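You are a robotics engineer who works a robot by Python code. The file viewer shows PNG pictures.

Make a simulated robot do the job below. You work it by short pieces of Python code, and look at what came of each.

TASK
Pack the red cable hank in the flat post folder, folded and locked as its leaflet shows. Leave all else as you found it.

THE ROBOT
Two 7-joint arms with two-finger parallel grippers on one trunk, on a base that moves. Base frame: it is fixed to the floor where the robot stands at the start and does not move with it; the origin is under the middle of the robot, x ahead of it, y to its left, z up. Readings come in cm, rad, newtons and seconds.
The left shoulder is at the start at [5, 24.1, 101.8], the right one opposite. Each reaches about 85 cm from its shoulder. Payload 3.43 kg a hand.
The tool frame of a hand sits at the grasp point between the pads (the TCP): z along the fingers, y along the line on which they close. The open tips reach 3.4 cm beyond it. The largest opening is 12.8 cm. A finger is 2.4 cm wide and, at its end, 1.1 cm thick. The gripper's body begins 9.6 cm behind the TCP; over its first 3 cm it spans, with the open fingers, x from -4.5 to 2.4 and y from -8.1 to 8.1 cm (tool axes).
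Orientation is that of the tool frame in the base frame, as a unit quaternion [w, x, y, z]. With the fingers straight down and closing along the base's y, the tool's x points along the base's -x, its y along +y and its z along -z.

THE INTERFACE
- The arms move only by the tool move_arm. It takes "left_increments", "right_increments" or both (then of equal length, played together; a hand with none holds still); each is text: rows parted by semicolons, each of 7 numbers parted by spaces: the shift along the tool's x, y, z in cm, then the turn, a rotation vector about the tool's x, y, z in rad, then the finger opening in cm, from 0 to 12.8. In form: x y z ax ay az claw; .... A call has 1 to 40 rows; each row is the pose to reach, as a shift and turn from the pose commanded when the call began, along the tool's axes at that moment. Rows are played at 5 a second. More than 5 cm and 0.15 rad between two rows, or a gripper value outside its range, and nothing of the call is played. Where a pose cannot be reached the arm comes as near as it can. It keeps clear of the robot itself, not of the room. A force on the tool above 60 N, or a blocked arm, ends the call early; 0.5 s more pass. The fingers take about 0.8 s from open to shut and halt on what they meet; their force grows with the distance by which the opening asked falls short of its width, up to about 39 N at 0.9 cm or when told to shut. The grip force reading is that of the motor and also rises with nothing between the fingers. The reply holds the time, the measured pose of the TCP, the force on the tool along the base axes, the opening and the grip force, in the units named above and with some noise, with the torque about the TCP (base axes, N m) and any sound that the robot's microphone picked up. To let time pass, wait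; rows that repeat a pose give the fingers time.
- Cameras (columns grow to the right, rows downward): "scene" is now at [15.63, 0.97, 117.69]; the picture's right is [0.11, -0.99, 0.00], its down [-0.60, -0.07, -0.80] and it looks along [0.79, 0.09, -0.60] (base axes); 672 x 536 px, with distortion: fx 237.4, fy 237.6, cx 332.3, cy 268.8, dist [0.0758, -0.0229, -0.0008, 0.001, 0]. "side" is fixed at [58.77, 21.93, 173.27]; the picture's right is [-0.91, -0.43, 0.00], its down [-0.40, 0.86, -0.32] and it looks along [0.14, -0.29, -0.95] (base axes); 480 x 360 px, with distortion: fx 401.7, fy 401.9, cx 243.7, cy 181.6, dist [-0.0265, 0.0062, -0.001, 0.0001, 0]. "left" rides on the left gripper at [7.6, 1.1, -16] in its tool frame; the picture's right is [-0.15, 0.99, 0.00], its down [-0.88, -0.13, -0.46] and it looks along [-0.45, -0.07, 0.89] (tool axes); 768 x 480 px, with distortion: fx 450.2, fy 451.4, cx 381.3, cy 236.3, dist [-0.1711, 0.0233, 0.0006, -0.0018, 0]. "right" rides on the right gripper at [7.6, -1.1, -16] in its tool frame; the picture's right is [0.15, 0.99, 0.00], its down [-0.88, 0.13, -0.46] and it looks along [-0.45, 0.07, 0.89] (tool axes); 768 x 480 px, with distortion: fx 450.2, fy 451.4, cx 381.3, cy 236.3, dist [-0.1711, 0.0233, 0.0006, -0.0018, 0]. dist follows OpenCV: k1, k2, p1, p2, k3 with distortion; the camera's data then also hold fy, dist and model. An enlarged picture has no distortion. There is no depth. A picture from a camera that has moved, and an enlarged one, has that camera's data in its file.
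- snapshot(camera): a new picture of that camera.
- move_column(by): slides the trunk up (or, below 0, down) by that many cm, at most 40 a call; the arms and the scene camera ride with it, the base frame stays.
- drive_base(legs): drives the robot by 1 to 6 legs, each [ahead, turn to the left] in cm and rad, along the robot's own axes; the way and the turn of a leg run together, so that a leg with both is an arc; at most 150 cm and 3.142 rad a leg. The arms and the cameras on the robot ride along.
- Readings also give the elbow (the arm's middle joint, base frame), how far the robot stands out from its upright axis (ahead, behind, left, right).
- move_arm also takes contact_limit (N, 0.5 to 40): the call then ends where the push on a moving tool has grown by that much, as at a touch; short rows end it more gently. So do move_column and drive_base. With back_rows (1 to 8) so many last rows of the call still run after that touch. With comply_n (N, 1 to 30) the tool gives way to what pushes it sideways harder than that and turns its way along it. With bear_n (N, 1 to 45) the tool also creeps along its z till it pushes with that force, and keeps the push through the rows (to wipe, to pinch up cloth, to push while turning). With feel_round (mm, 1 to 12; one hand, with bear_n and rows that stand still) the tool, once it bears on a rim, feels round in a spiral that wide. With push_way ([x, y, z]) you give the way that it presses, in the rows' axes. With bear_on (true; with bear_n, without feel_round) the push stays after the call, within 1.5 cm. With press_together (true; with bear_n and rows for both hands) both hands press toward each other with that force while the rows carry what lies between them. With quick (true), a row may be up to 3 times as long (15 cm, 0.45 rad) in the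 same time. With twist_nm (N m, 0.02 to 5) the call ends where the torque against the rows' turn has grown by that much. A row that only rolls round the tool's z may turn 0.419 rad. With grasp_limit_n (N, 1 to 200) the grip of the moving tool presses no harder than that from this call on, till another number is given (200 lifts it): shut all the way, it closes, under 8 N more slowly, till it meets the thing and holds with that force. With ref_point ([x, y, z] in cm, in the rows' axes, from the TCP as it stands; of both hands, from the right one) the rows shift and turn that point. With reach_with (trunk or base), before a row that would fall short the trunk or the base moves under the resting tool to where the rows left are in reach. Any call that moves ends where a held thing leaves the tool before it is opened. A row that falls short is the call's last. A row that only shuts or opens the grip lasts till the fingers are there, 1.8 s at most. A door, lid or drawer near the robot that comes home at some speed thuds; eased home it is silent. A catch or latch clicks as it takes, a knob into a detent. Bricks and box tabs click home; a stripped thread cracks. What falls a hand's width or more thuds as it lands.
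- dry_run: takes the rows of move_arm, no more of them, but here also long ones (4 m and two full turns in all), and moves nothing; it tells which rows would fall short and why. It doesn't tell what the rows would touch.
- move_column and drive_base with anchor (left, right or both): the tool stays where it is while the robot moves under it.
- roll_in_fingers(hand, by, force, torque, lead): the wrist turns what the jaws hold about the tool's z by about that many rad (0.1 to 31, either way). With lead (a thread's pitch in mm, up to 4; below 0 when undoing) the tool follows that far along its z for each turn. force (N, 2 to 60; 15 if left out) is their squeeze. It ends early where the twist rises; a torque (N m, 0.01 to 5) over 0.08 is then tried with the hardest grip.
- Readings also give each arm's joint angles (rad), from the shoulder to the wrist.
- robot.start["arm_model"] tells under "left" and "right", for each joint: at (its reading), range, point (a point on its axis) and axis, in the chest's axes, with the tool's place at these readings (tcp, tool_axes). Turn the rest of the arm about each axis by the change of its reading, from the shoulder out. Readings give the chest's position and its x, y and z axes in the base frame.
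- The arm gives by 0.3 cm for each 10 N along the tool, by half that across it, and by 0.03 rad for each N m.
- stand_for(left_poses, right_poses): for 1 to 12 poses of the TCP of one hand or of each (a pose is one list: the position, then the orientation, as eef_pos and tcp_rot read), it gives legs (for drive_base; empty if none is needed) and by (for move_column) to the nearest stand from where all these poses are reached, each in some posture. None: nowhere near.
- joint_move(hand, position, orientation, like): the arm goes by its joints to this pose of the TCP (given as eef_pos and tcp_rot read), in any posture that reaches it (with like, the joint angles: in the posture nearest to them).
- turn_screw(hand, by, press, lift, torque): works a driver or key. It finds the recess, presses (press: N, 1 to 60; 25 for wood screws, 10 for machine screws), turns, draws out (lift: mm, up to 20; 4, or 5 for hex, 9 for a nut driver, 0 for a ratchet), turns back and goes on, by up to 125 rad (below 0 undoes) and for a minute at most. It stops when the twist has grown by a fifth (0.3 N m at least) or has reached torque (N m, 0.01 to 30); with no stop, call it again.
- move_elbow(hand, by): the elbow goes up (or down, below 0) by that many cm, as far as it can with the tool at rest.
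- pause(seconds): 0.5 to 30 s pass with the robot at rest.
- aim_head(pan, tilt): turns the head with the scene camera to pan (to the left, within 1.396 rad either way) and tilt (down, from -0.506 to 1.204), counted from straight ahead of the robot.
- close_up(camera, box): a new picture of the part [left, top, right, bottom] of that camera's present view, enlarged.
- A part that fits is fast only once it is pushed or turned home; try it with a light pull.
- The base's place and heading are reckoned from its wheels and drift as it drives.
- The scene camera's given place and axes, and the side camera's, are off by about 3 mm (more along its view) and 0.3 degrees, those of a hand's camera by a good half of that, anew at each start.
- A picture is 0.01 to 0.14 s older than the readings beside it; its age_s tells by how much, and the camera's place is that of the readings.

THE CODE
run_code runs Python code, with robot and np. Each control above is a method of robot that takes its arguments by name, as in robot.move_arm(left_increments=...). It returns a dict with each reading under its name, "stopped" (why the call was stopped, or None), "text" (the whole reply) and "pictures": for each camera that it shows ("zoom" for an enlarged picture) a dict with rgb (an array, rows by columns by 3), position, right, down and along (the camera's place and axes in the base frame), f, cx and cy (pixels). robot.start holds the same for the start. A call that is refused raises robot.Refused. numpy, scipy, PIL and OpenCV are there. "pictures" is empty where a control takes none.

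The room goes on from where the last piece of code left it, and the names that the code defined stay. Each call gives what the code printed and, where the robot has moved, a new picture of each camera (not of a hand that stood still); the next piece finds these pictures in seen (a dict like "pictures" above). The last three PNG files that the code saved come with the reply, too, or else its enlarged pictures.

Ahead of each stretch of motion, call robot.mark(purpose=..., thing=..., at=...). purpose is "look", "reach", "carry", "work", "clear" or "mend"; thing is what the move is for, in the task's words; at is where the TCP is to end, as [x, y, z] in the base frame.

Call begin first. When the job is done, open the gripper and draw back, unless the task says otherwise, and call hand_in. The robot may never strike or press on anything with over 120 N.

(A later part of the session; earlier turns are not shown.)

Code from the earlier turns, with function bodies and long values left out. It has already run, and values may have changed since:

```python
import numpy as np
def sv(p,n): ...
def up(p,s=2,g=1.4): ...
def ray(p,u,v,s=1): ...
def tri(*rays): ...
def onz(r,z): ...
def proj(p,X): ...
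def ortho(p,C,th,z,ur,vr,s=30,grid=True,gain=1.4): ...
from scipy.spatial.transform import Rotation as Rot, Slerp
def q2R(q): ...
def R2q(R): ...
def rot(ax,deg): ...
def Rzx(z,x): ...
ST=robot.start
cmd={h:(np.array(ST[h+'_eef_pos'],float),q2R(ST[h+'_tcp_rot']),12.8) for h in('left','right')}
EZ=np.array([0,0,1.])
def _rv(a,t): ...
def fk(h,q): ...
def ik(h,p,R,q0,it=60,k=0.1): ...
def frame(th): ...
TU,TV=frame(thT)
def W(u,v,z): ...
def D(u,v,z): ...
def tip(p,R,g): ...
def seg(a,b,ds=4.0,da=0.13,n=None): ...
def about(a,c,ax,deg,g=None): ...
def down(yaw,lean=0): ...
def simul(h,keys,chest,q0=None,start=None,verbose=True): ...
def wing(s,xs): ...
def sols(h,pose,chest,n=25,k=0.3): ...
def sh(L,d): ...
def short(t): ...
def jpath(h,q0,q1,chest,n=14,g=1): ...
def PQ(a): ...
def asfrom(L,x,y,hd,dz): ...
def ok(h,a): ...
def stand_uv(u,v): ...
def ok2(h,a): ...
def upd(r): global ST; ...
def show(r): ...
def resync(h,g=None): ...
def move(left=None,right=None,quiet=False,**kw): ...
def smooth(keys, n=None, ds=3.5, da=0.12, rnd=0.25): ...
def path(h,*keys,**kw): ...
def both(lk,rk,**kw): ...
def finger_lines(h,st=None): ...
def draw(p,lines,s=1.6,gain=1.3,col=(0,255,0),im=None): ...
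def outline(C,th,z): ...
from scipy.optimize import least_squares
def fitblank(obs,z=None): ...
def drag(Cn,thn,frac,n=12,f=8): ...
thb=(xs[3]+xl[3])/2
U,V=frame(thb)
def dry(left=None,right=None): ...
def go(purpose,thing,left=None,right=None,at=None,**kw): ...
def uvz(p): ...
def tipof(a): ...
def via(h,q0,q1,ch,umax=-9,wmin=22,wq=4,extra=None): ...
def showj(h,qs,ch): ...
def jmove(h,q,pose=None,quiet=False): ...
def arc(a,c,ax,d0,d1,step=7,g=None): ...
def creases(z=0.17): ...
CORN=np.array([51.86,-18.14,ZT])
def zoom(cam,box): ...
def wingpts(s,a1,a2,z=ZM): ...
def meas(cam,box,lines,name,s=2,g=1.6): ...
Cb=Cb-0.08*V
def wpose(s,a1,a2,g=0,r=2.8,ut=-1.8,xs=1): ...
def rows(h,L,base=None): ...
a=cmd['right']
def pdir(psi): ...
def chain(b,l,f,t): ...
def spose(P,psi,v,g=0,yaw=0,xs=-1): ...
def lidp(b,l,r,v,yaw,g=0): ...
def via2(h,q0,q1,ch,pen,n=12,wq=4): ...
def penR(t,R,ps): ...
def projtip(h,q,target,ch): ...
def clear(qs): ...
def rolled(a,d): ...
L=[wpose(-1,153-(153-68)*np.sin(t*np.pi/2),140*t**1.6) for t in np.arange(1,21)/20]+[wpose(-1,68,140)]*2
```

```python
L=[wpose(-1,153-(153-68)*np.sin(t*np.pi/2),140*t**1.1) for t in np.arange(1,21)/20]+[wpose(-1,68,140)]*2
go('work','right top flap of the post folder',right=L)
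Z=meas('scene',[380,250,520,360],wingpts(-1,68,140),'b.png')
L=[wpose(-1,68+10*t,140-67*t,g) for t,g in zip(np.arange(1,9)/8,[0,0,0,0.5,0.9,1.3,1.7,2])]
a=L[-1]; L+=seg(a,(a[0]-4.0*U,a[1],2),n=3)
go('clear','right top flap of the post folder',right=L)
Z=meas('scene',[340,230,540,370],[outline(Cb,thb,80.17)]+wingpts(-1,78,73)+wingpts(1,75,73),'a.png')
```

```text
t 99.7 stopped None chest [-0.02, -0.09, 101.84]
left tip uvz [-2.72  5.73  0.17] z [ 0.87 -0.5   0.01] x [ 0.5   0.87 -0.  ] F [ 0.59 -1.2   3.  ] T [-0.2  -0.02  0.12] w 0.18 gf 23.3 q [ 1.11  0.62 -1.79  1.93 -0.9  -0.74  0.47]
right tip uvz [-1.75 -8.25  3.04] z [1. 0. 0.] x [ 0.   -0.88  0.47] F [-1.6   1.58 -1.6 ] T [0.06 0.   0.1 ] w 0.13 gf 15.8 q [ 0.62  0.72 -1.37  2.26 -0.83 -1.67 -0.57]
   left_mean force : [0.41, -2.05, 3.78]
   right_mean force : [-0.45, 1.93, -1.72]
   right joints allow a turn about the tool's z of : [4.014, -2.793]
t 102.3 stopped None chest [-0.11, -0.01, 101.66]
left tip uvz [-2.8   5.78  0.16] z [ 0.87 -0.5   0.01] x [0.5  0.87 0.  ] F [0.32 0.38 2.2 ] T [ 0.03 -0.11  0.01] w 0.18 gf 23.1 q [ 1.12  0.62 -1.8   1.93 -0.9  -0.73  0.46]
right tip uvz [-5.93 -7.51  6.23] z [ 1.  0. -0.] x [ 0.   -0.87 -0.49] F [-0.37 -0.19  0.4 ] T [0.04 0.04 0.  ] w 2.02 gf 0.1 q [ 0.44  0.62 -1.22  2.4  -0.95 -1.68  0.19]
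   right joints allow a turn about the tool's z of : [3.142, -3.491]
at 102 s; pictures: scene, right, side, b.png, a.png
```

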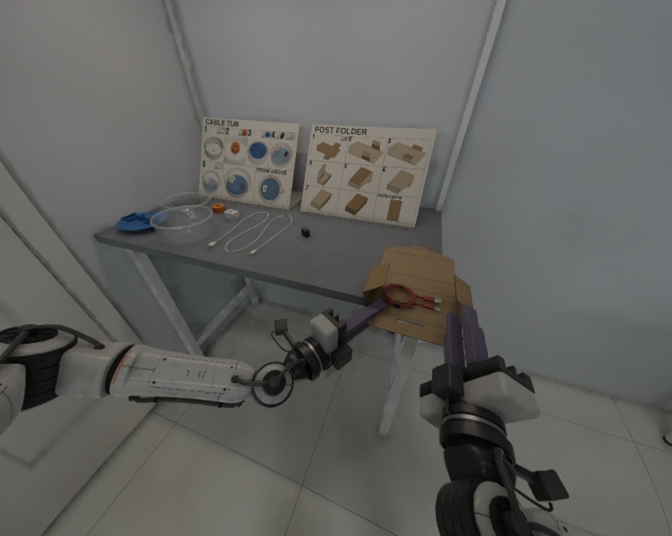

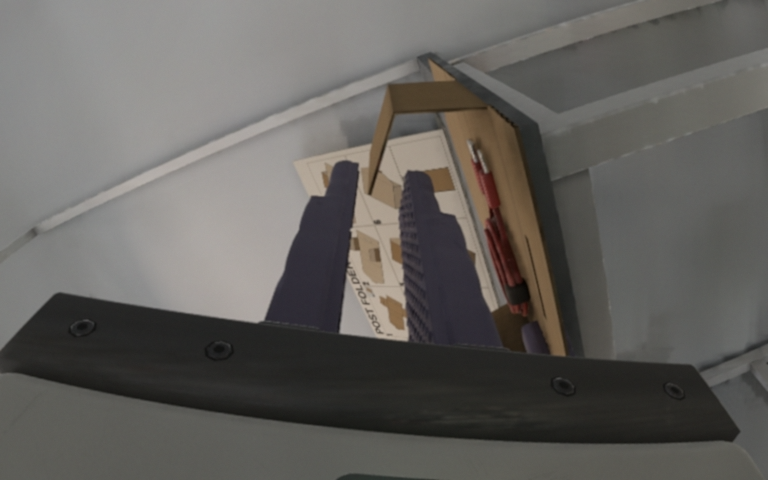

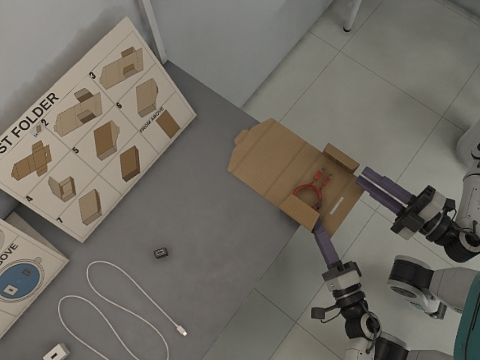

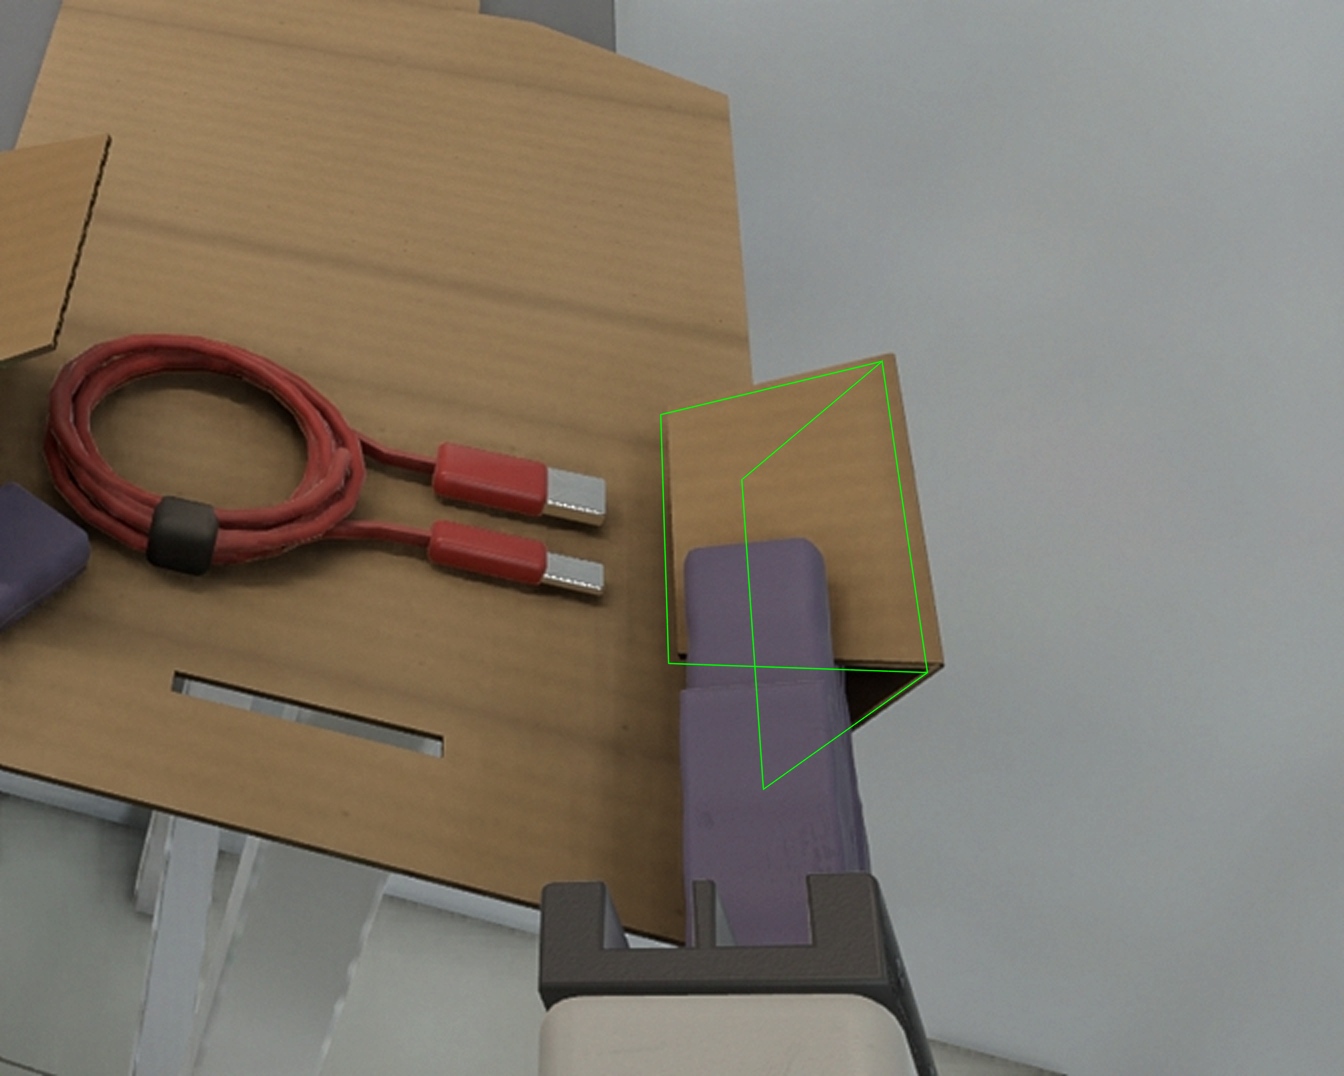

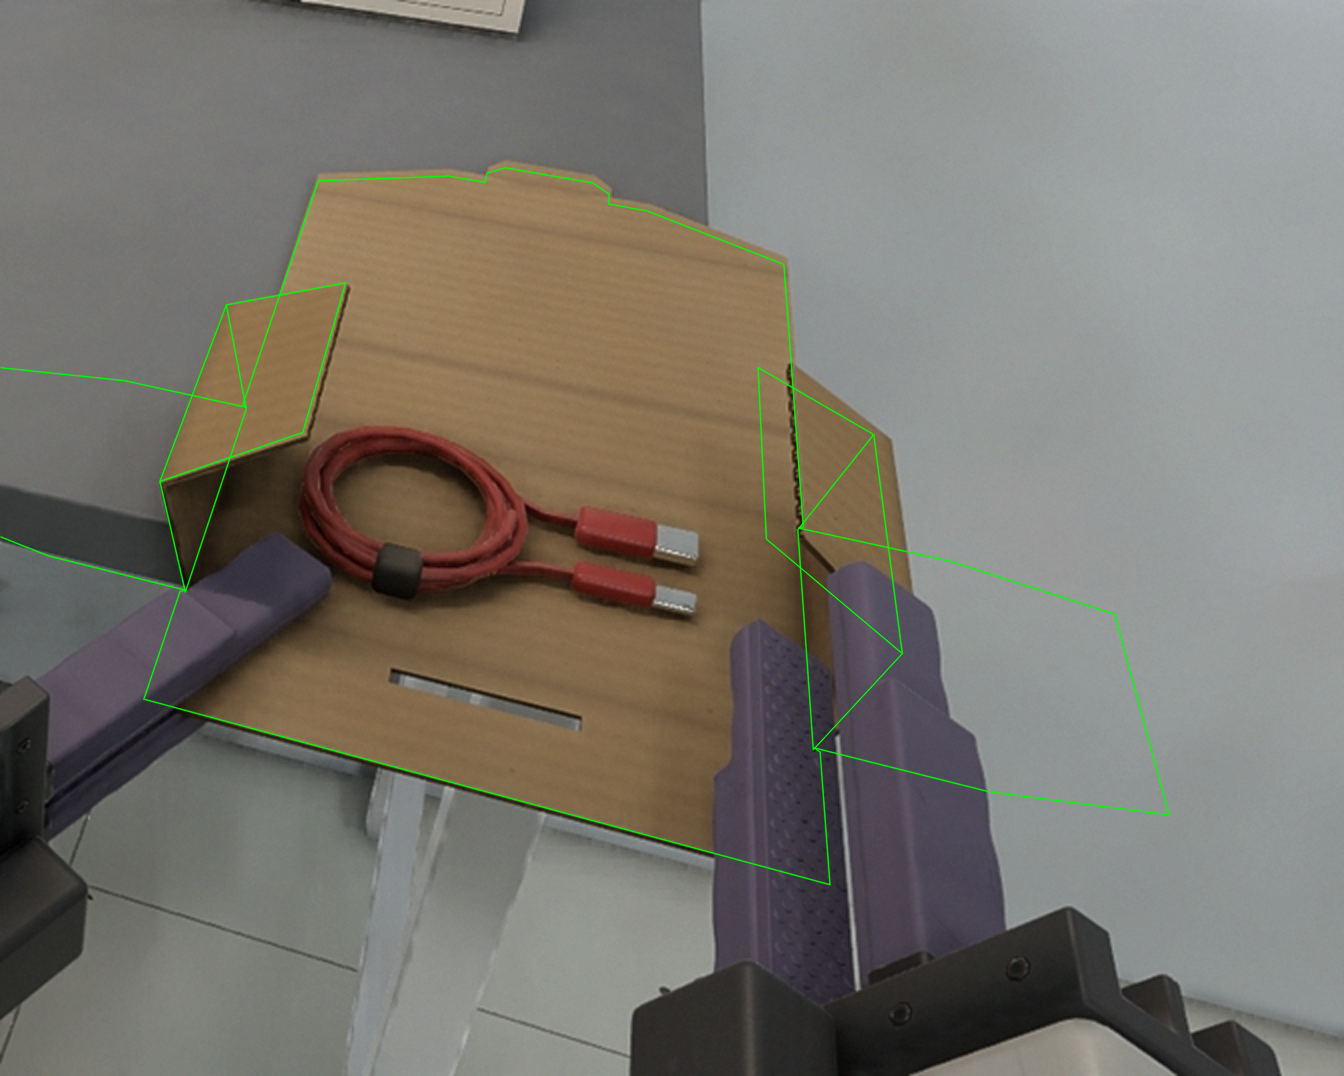

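```python
ch=np.array(ST['chest position']); q0=np.array(ST['right_joint angles'])
Rl=lidp(0,0,6,-7.9,28,2); Rl0=(Rl[0]-5*Rl[1][:,2],Rl[1],2)
q1,e,ps=ik('right',Rl0[0]-ch,Rl0[1],[1.1,0.99,-1.56,1.23,0.41,0.75,2.46],k=0); print(q1,e,ps[3]+ch,tipof(Rl0))
showj('right',[q0,q1],ch)
K=[('lid0',Rl),('b30',lidp(30,0,6,-7.9,22)),('b60',lidp(60,10,6,-7.7,12)),('b76',lidp(76,54,6,-7.4,0)),('b90',lidp(90,48,6,-7.2,0)),('tab',lidp(90,88,15.2,0,0)),('t55',spose(chain(90,88,0,0)[3]+1.9*pdir(233),233,0)),('t110',spose(chain(90,88,0,0)[3]+1.9*pdir(288),288,0))]
simul('right',K,ch,q1)
print('table right edge at u=15:',uvz(CORN+17*TU))
```

```text
[ 1.09  1.04 -1.56  1.18  0.42  0.81  2.48] 2.910581002536599e-14 [ 20.45 -49.77  93.6 ] [ 13.1  -12.31   0.09]
[ 1.09  1.04 -1.56  1.18  0.42  0.81  2.48]
[[ -2.92  -0.81   0.85   2.48   4.52   7.21  10.35  13.1 ]
 [ -0.9    3.07   4.31   3.47   1.24  -2.    -6.39 -12.31]
 [  1.11  -5.02 -10.7  -14.45 -15.4  -13.18  -7.86   0.09]
 [  0.97   0.88   0.77   0.64   0.54   0.48   0.46   0.47]
 [  0.25   0.44   0.56   0.65   0.73   0.8    0.86   0.88]
 [ -0.06  -0.18  -0.31  -0.4   -0.41  -0.35  -0.21  -0.  ]
 [ 25.05  29.1   33.24  37.26  40.92  43.96  46.13  47.19]
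 [-12.81 -14.87 -18.09 -22.4  -27.67 -33.73 -40.37 -47.32]
 [ 82.76  79.91  77.68  76.27  75.79  76.29  77.76  80.09]]
lid0       [ 1.18  0.91 -1.66  1.1   0.5   0.77  2.44] err 0.0 worst 0.0 elb [ 24. -47.  94.] wr [ 50. -44.  80.]
b30        [ 1.12  0.84 -1.51  0.92  0.4   1.07  2.06] err 0.0 worst 0.0 elb [ 25. -46.  92.] wr [ 53. -45.  80.]
b60        [ 1.13  0.83 -1.33  0.86  0.11  1.31  1.6 ] err 0.0 worst 0.0 elb [ 25. -46.  92.] wr [ 54. -47.  84.]
b76        [ 0.99  1.05 -1.1   1.3  -0.21  1.14  0.75] err 0.0 worst 0.0 elb [ 20. -50.  93.] wr [ 49. -46.  89.]
b90        [ 0.93  1.09 -1.06  1.39 -0.21  1.1   0.6 ] err 0.0 worst 0.0 elb [ 18. -51.  93.] wr [ 48. -45.  89.]
tab        [ 0.58  1.15 -0.9   1.87 -0.26  0.73 -0.18] err 0.0 worst 0.0 elb [ 14. -52.  90.] wr [ 39. -36.  85.]
t55        [ 0.41  1.03 -0.68  1.81 -0.46  0.8  -1.02] err 0.0 worst 0.0 elb [ 13. -50.  87.] wr [ 39. -36.  84.]
t110       [ 0.31  0.86 -0.43  1.74 -0.73  0.93 -1.79] err 0.0 worst 0.0 elb [ 13. -47.  82.] wr [ 41. -36.  83.]
table right edge at u=15: [15.3  -6.49  0.  ]
at 102 s; pictures: none, as the robot has not moved
```

```python
a=cmd['right']
def aim(R,z):
    z=np.array(z,float);z/=np.linalg.norm(z);ax=np.cross(R[:,2],z);s=np.linalg.norm(ax)
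    return (Rot.from_rotvec(ax/s*np.arctan2(s,R[:,2]@z)).as_matrix() if s>1e-9 else np.eye(3))@R
k1=tip(W(-7,-16,6.5),aim(rot(U,20)@a[1],D(1,0.1,-0.1)),2); k2=tip(W(8,-24,4),aim(rot(U,75)@a[1],D(0.88,0.35,-0.3)),2)
simul('right',[('k1',k1),('k2',k2)],ch,q0)
go('reach','back wall and lid of the post folder',right=path('right',k1,k2),at=Rl[0])
q0=np.array(ST['right_joint angles'])
showj('right',[q0,q1],ch)
```

```text
k1         [ 0.05  1.08 -0.78  2.51 -0.71 -1.41  0.68] err 11.1 worst 11.1 elb [  7. -51.  86.] wr [ 21. -24.  85.]
k2         [ 0.    1.56 -0.34  2.12 -0.06 -0.41  1.87] err 0.0 worst 8.8 elb [  7. -55. 101.] wr [ 32. -41.  92.]
Traceback (most recent call last):
  File "code56", line 7, in <module>
    go('reach','back wall and lid of the post folder',right=path('right',k1,k2),at=Rl[0])
    ~~^^^^^^^^^^^^^^^^^^^^^^^^^^^^^^^^^^^^^^^^^^^^^^^^^^^^^^^^^^^^^^^^^^^^^^^^^^^^^^^^^^^
  File "code26", line 9, in go
    if not tx.startswith('every'): raise RuntimeError(tx)
                                   ^^^^^^^^^^^^^^^^^^^^^^
RuntimeError: right hand would fall short: row 2, 3, 4, 5, 6, 7, 8, 9, 10, 11, 12 (row 2: joint 4 at its end (1 is at the shoulder); short by 0.8 cm and 0.035 rad; another posture of the arm reaches the last pose; with reach_with the robot looks for a place from which the rows are in reach)
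at 102 s; pictures: scene, side
```

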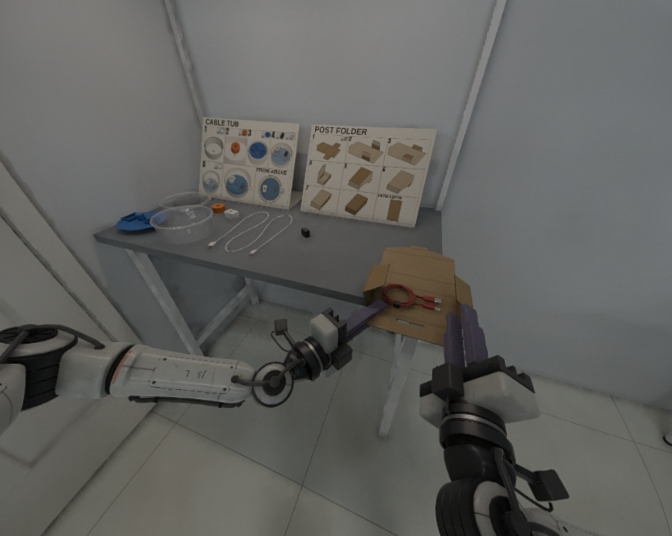

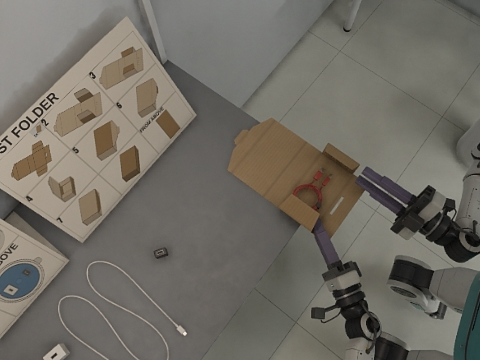

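```python
k1=tip(W(-6.3,-15.5,4.8),aim(rot(U,20)@a[1],D(1,0.0,0.06)),2); k2=tip(W(10,-23,2),aim(rot(U,90)@a[1],D(0.85,0.45,-0.27)),2)
simul('right',[('k1',k1),('k2',k2)],ch,q0)
go('reach','back wall and lid of the post folder',right=path('right',k1,k2),at=Rl[0])
q0=np.array(ST['right_joint angles'])
showj('right',[q0,q1],ch)
```

```text
k1         [ 0.03  0.87 -0.91  2.47 -1.08 -1.4   0.72] err 0.0 worst 0.0 elb [  7. -47.  81.] wr [ 19. -20.  83.]
k2         [ 0.03  1.37 -0.3   1.96  0.24 -0.22  1.65] err 0.0 worst 0.0 elb [  7. -54.  95.] wr [ 34. -43.  89.]
t 106.0 stopped None chest [0.02, -0.02, 101.9]
left tip uvz [-2.84  5.79  0.16] z [ 0.87 -0.5   0.01] x [0.5  0.87 0.  ] F [-0.48 -1.45  3.1 ] T [ 0.01 -0.09 -0.03] w 0.18 gf 24.0 q [ 1.11  0.62 -1.8   1.93 -0.9  -0.73  0.46]
right tip uvz [ 10.16 -23.01   1.98] z [ 0.85  0.45 -0.27] x [-0.46  0.38 -0.81] F [-0.88 -0.21 -0.3 ] T [-0.01 -0.    0.03] w 2.02 gf 0.1 q [ 0.32  1.45 -0.66  1.96 -0.19 -0.21  2.16]
   right joints allow a turn about the tool's z of : [3.491, -5.585]
[ 1.09  1.04 -1.56  1.18  0.42  0.81  2.48]
[[ 10.35  10.58  10.8   11.06  11.4   11.87  12.44  13.1 ]
 [-22.07 -20.7  -19.08 -17.39 -15.78 -14.35 -13.18 -12.31]
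 [ -0.76  -2.66  -3.87  -4.38  -4.21  -3.4   -1.96   0.09]
 [  0.81   0.76   0.71   0.66   0.61   0.56   0.52   0.47]
 [  0.51   0.58   0.65   0.71   0.77   0.82   0.85   0.88]
 [ -0.29  -0.3   -0.28  -0.24  -0.19  -0.13  -0.07  -0.  ]
 [ 35.72  37.13  38.6   40.15  41.8   43.52  45.32  47.19]
 [-44.42 -45.24 -45.82 -46.21 -46.49 -46.72 -46.98 -47.32]
 [ 87.19  85.34  83.62  82.14  80.97  80.19  79.87  80.09]]
at 106 s; pictures: scene, right, side
```

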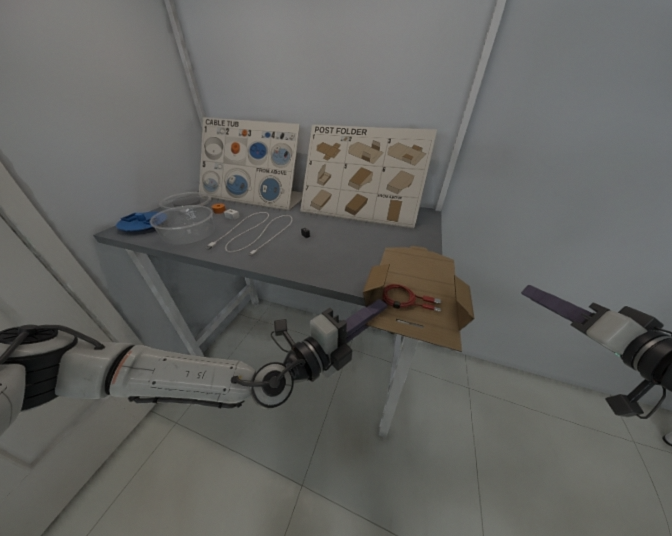

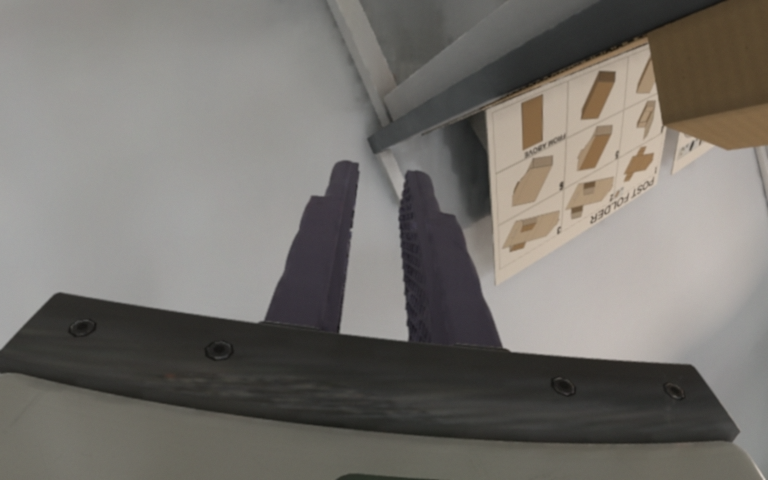

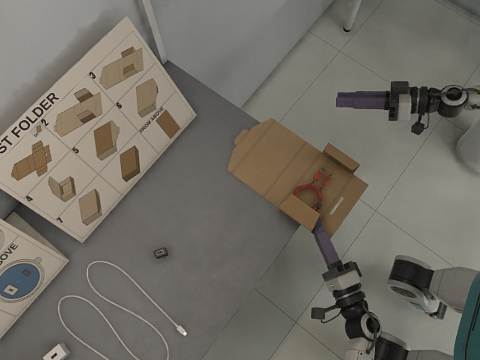

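```python
jmove('right',q1,Rl0)
from scipy.interpolate import PchipInterpolator as PI
kt=[0,30,68,128,138]; kv=np.array([[0,0,-7.8,28],[30,0,-7.7,22],[60,8,-7.4,12],[76,52,-7.0,0],[90,48,-6.8,0]])
f=PI([0,30,68,128,146],kv)
Lb=[lidp(b,l,6,v,y,0.55) for b,l,v,y in f(np.linspace(0,146,25)[1:])]
Rl=lidp(0,0,6,-7.8,28,1.5)
print(dry(right=[Rl]+Lb)['text'])
ZR=meas('right',[220,40,570,260],[outline(Cb,thb,80.17)]+finger_lines('right'),'b.png',1.6)
```

```text
t 108.1 stopped None chest [0.02, -0.02, 101.85]
left tip uvz [-2.84  5.79  0.15] z [ 0.87 -0.5   0.01] x [0.5  0.87 0.  ] F [ 0.02 -0.51  2.7 ] T [ 0.01 -0.09 -0.01] w 0.18 gf 23.9 q [ 1.11  0.62 -1.8   1.93 -0.9  -0.73  0.46]
right tip uvz [ 13.1  -12.32   0.08] z [ 0.47  0.88 -0.  ] x [-0.88  0.47  0.  ] F [ 0.38 -0.32  0.4 ] T [ 0.01 -0.01  0.01] w 2.02 gf 0.1 q [ 1.06  1.04 -1.52  1.19  0.39  0.79  2.49]
every row is in reach
at 108 s; pictures: scene, right, side, b.png
```

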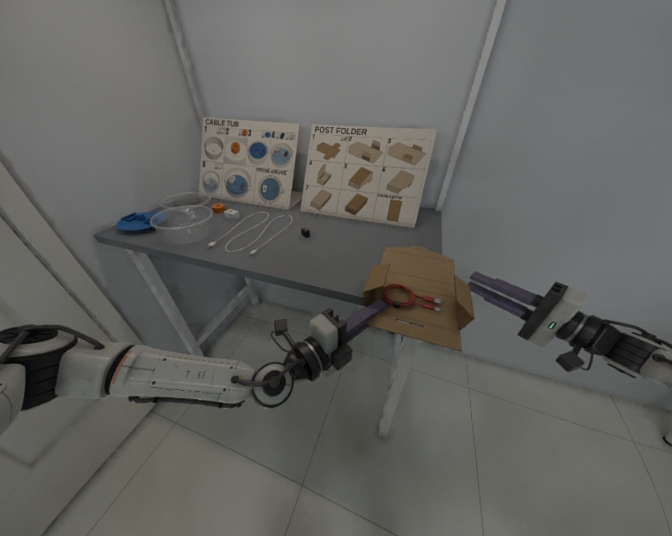

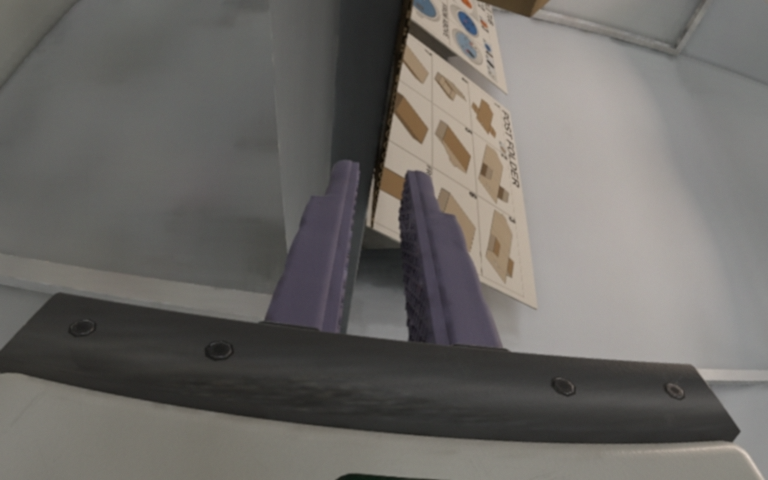

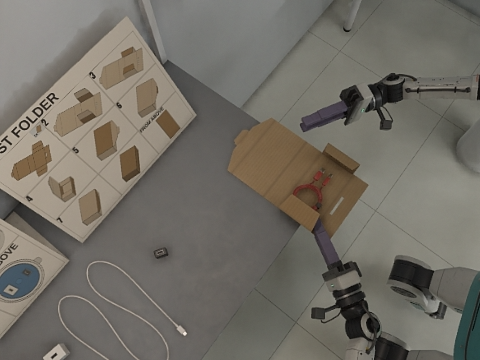

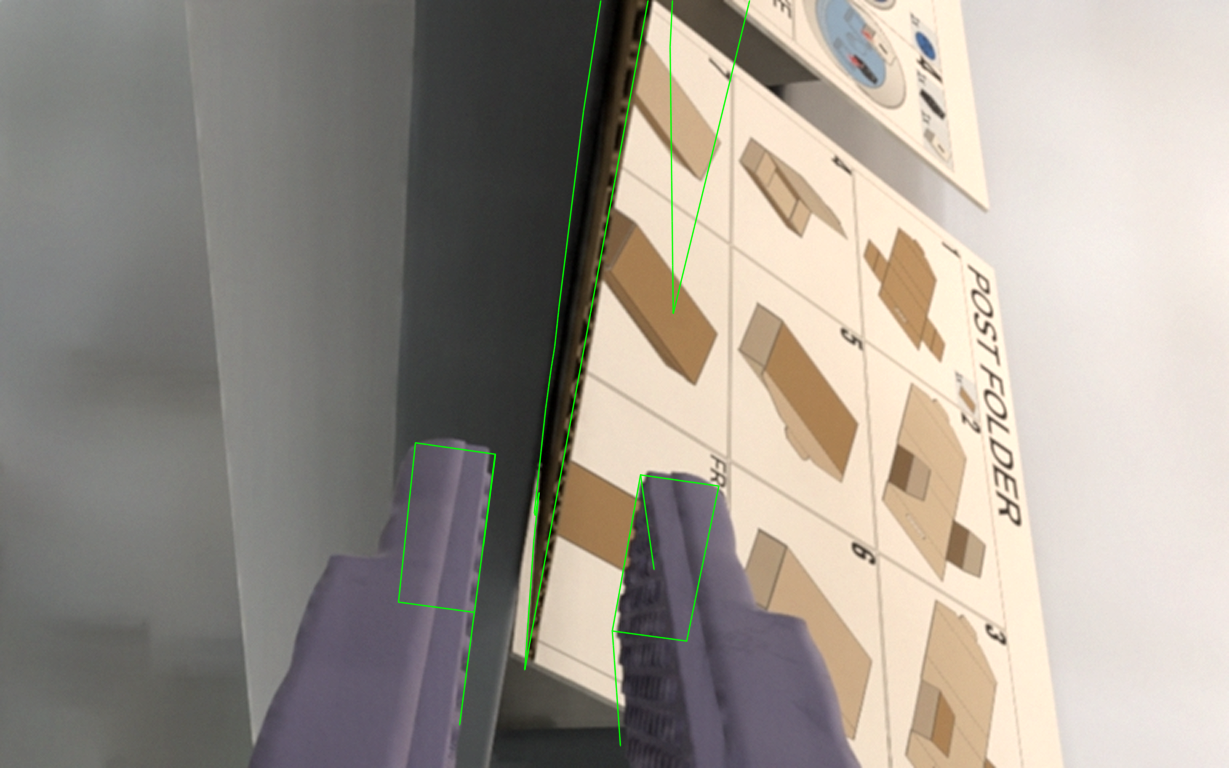

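```python
go(None,None,right=seg(cmd['right'],Rl,n=3)+[(Rl[0],Rl[1],0.55)],quiet=True)
go('work','back wall of the post folder',right=Lb[:20],at=Lb[-1][0])
def lidlines(b,l,f,t):
    p=chain(b,l,f,t); d=pdir(b+l+f); e=pdir(b+l+f+t)
    side=lambda s:[p[0]+s*9.2*V,p[1]+s*9.2*V,p[2]+s*9.2*V,p[2]+1.25*d+s*9.2*V,p[3]+s*4*V,p[3]+s*2.5*V,p[3]+0.8*e+s*2.5*V,p[4]+s*1.8*V]
    return [np.array(side(1)+side(-1)[::-1])]+[np.array([p[i]+9.2*V,p[i]-9.2*V]) for i in(1,2)]
b_,l_,_,_=f(np.linspace(0,146,25)[20]); print(b_,l_)
Z=meas('scene',[330,190,530,360],lidlines(b_,l_,0,0),'a.png')
```

```text
t 114.2 stopped None chest [-0.07, -0.03, 101.64]
left tip uvz [-2.85  5.94  0.12] z [ 0.87 -0.5   0.01] x [0.5  0.87 0.  ] F [0.7 1.4 2.4] T [ 0.02 -0.14  0.01] w 0.18 gf 23.6 q [ 1.12  0.62 -1.8   1.93 -0.9  -0.73  0.46]
right tip uvz [ 2.73 -6.96  9.54] z [0. 1. 0.] x [ 0.57  0.   -0.82] F [0.05 0.22 0.5 ] T [-0.    0.02 -0.04] w 0.61 gf 0.3 q [ 1.08  1.04 -1.22  1.28 -0.14  1.14  0.81]
   right joints allow a turn about the tool's z of : [2.443, -4.189]
73.54423103450513 50.8205834196876
at 114 s; pictures: scene, right, side, a.png
```

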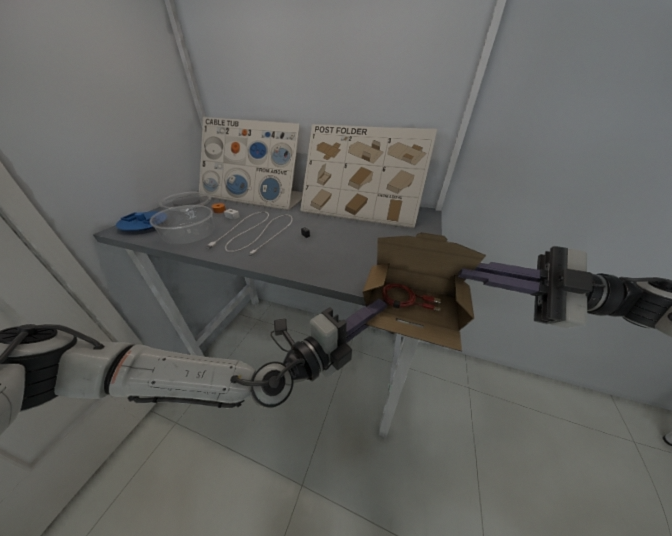

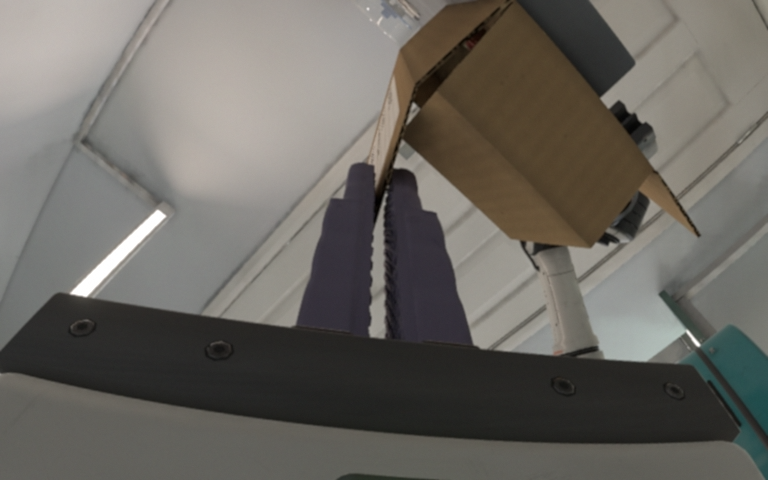

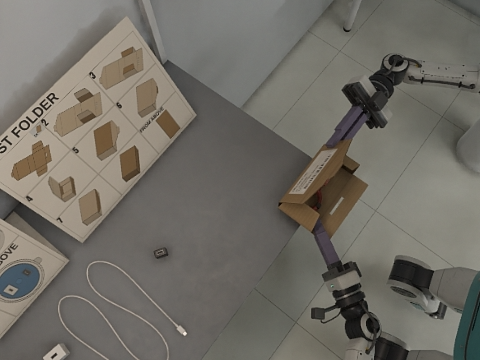

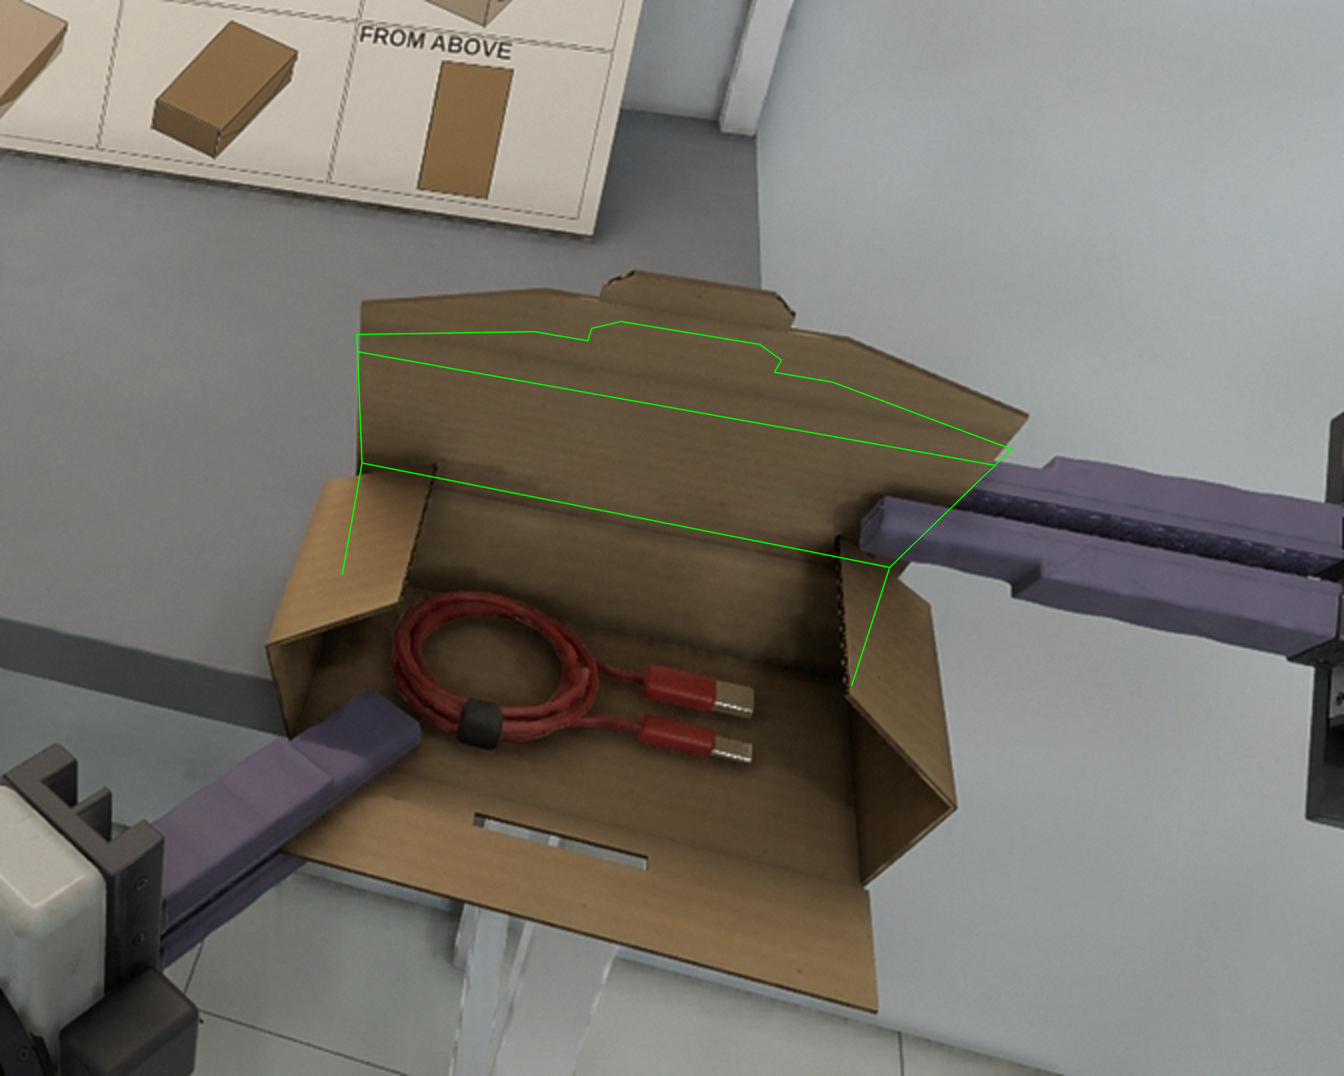

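```python
L=[lidp(74,52,6,-7,0),lidp(74,54,6,-7,0),lidp(75,57,6,-7,0),lidp(78,58,6,-7,0),lidp(82,57,6,-7,0),lidp(86,55,6,-7,0),lidp(90,52,6,-7,0)]
go(None,None,right=L+L[-1:]*2,grasp_limit_n=8)
Z=meas('scene',[330,220,530,370],lidlines(90,52,0,0),'a.png')
ZR=meas('right',[250,0,730,300],lidlines(90,52,0,0),'b.png',1.6)
```

```text
t 116.1 stopped None chest [-0.05, -0.04, 101.63]
left tip uvz [-3.    5.83  0.11] z [ 0.86 -0.51  0.01] x [0.51 0.86 0.  ] F [-2.99  1.35  1.2 ] T [-0.18 -0.4  -0.3 ] w 0.19 gf 24.3 q [ 1.11  0.63 -1.79  1.93 -0.93 -0.73  0.48]
right tip uvz [ 0.22 -7.01  8.34] z [ 0.01  1.   -0.01] x [ 0.78 -0.01 -0.62] F [ 2.6  0.3 -0.2] T [-0.17  0.05 -0.16] w 0.11 gf 18.7 q [ 0.97  1.11 -1.15  1.42 -0.15  1.07  0.49]
   left_mean force : [-2.16, 1.45, 1.33]
   right_mean force : [2.54, -1.42, -0.43]
   right joints allow a turn about the tool's z of : [2.793, -4.014]
at 116 s; pictures: scene, right, side, a.png, b.png
```

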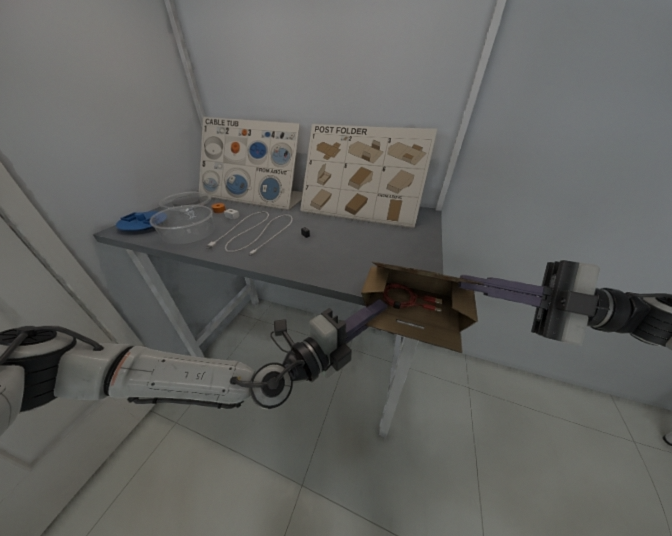

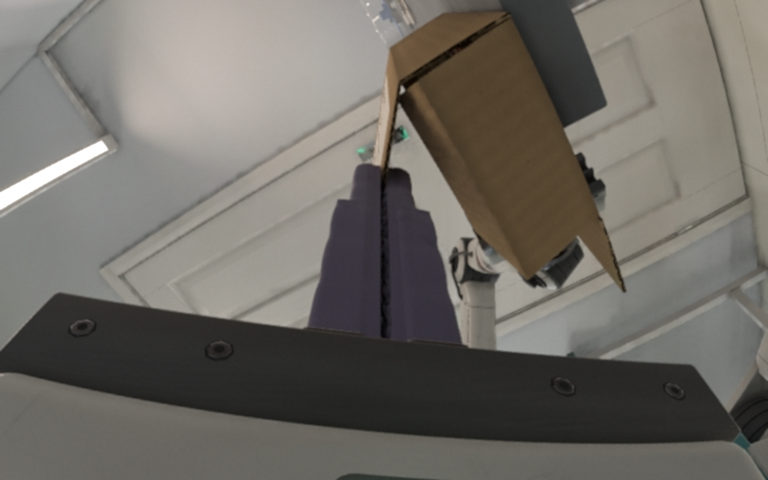

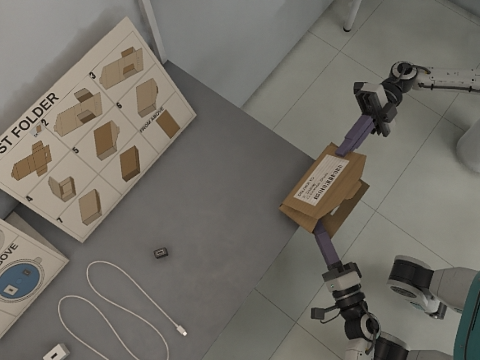

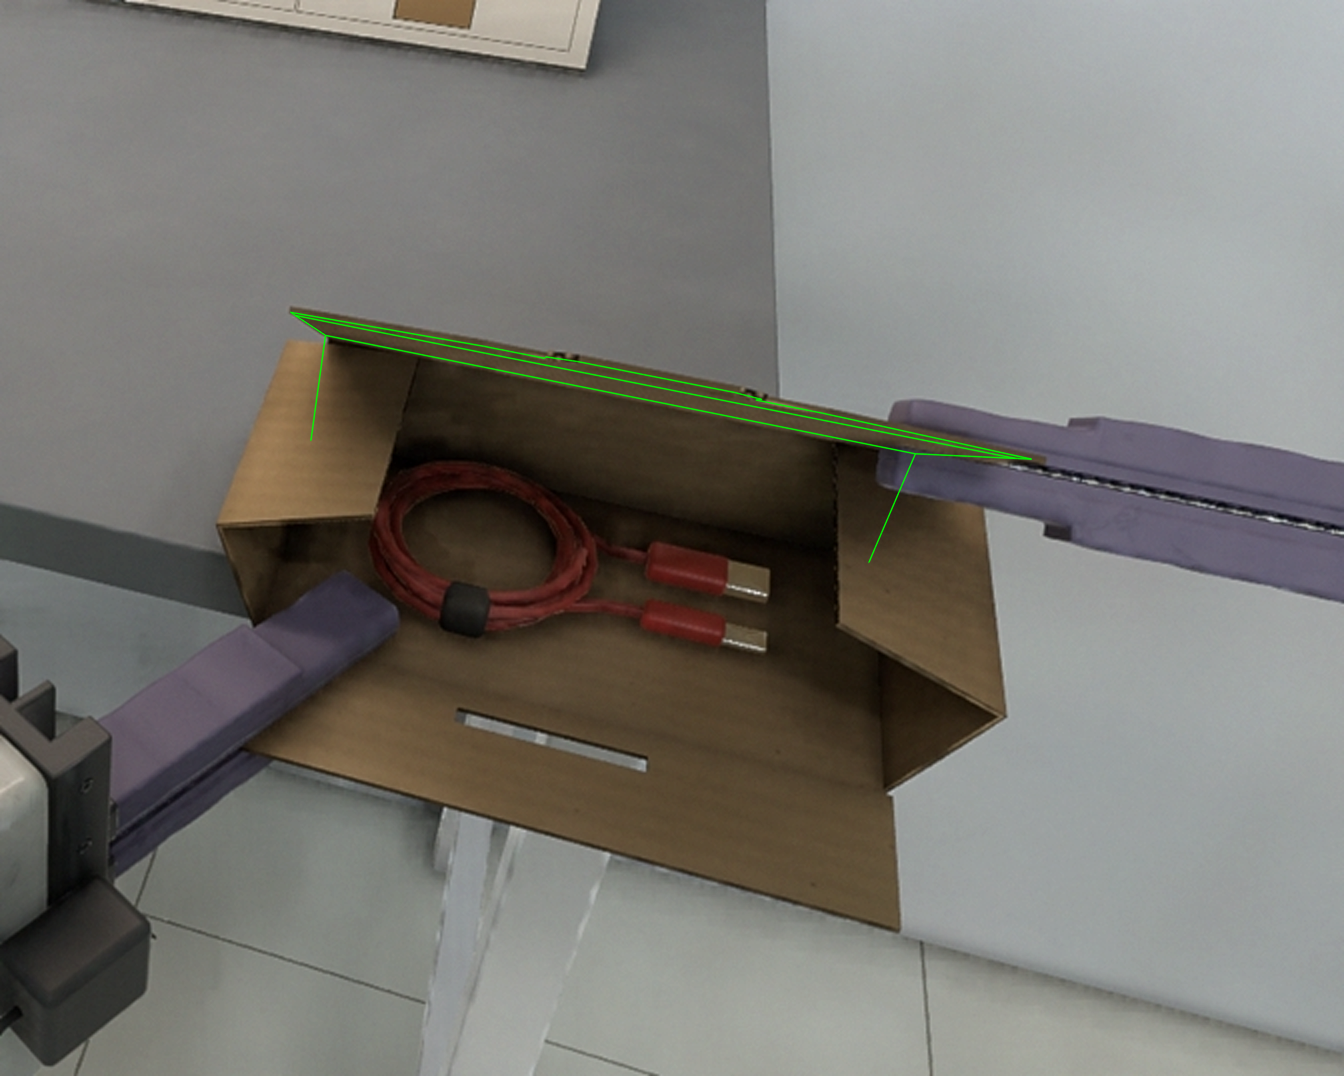

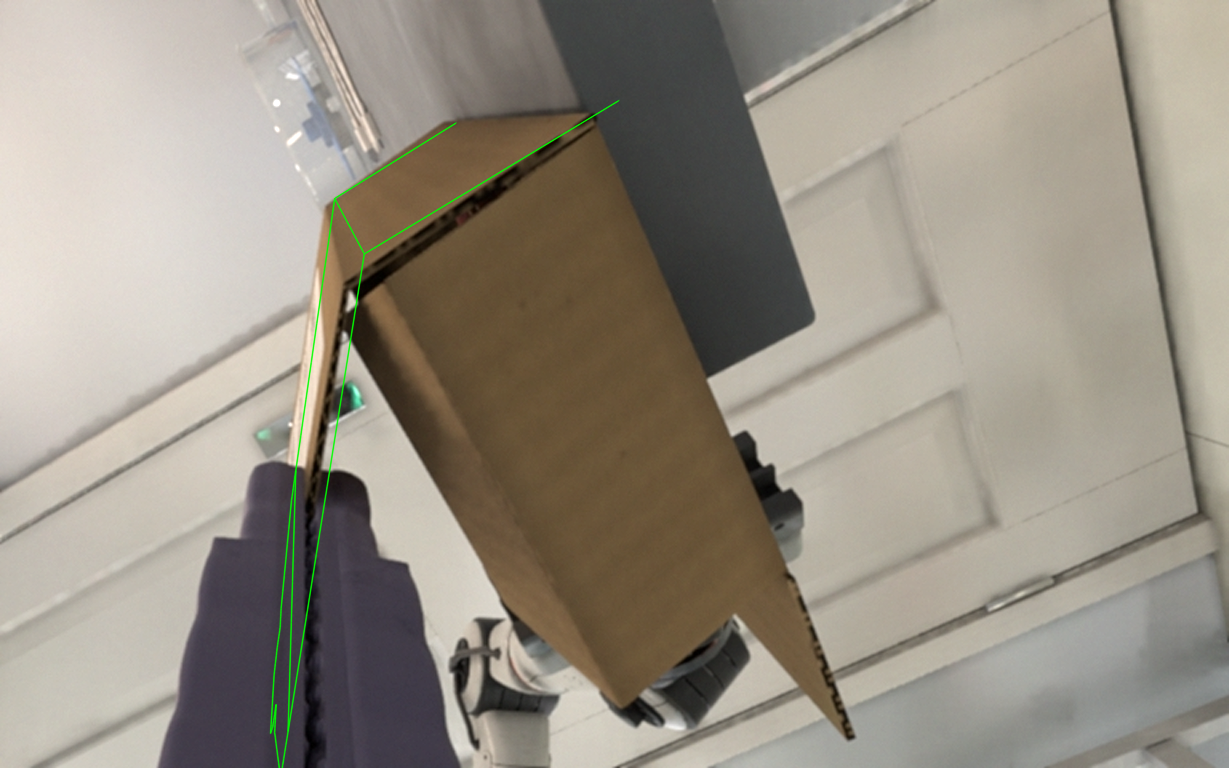

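```python
def clamp(ang,r,pitch,ub=5.15,vt=8.05,zb=1.42,dv=0):
    # front pad's top edge (at v=9.2) on the front wall at angle ang, radius r; back pad near the back wall
    def build(x):
        ro,w,uc,zc=x; R=rot(V,-ro)@Rzx(D(0,-np.cos(np.radians(pitch)),-np.sin(np.radians(pitch))),EZ); return W(uc,vt,zc),R,w
    def edge(c,R,w,s):
        p=c+s*w/2*R[:,1]+1.2*R[:,0]; q=uvz(p); t=(9.2-q[1])/(R[:,2]@V); return uvz(p+t*R[:,2])
    a=np.radians(ang); tgt=np.array([-4.8-r*np.cos(a)-0.16*np.sin(a),0.16+r*np.sin(a)-0.16*np.cos(a)])
    def res(x):
        c,R,w=build(x); f_=edge(c,R,w,1); b_=edge(c,R,w,-1)
        return [f_[0]-tgt[0],f_[2]-tgt[1],b_[0]-ub,uvz(c-w/2*R[:,1])[2]-zb]
    x=least_squares(res,[5,11,0,1]).x; c,R,w=build(x)
    return tip(c+dv*V,R,min(w,12.8)),x
CL=[(-12,2.35,25),(10,2.35,24),(30,2.4,23),(48,2.45,22),(62,2.6,21),(75,2.8,20),(85,2.95,20)]
for c in CL: print(c,clamp(*c)[1])
a=cmd['left']
k0=(a[0],a[1],1.8); k1=(a[0]-9*a[1][:,2],a[1],1.8)
k2=tip(W(-8,15,5),rot(EZ,-60)@rot(V,15)@rot(U,55)@Rzx(U,V),8)
k3=clamp(*CL[0],dv=4.0)[0]; k3=(k3[0]+[0,0,1.5],k3[1],12.8); k4=clamp(*CL[0],dv=2.6)[0]
Lm=[k0,k0]+smooth([k0,k1,k2,k3,k4],ds=3)
print(len(Lm),short(dry(left=Lm+[clamp(*c)[0] for c in CL])['text']))
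simul('left',[('k1',k1),('k2',k2),('k3',k3),('end',clamp(*CL[-1])[0])],ch)
for o in sols('left',clamp(*CL[-1])[0],ch)[:5]: print('  %.2f'%o[0],o[1],o[2].round(0))
```

```text
(-12, 2.35, 25) [16.79 12.76 -0.42 -0.42]
(10, 2.35, 24) [12.79 12.6  -0.59  0.03]
(30, 2.4, 23) [ 9.23 12.27 -0.62  0.44]
(48, 2.45, 22) [ 6.31 11.78 -0.51  0.77]
(62, 2.6, 21) [ 3.86 11.34 -0.39  1.04]
(75, 2.8, 20) [ 1.54 10.83 -0.22  1.27]
(85, 2.95, 20) [ 0.17 10.37 -0.03  1.4 ]
28 every row is in reach
k1         [ 0.86  0.9  -1.63  2.19 -1.03 -0.67  0.36] err 0.0 worst 0.0 elb [21. 47. 88.] wr [27. 19. 80.]
k2         [ 1.93  0.89 -2.38  1.85 -2.5  -0.49  1.46] err 0.0 worst 0.0 elb [ 25.  47. 108.] wr [43. 29. 92.]
k3         [ 1.76  0.33 -2.45  0.98 -2.71 -1.13  0.85] err 0.0 worst 0.0 elb [ 34.  33. 106.] wr [60. 24. 92.]
end        [ 1.63  0.16 -2.41  0.67 -2.69 -1.35  1.19] err 0.0 worst 0.0 elb [ 36.  28. 102.] wr [63. 21. 91.]
  0.62 [ 1.29  0.26 -1.29  0.67 -0.66  1.39 -1.6 ] [34. 30. 94.]
  0.49 [ 1.15  0.18 -0.79  0.67 -1.15  1.52 -1.5 ] [34. 28. 90.]
  0.40 [ 1.1   0.11 -0.53  0.67  1.74 -1.61  1.67] [33. 26. 89.]
  0.16 [ 1.63  0.16 -2.41  0.67 -2.7  -1.35  1.19] [ 36.  28. 102.]
  0.07 [ 1.58 -0.33  2.23  0.67  2.08  1.84 -2.11] [ 35.  16. 101.]
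at 116 s; pictures: scene, side
```

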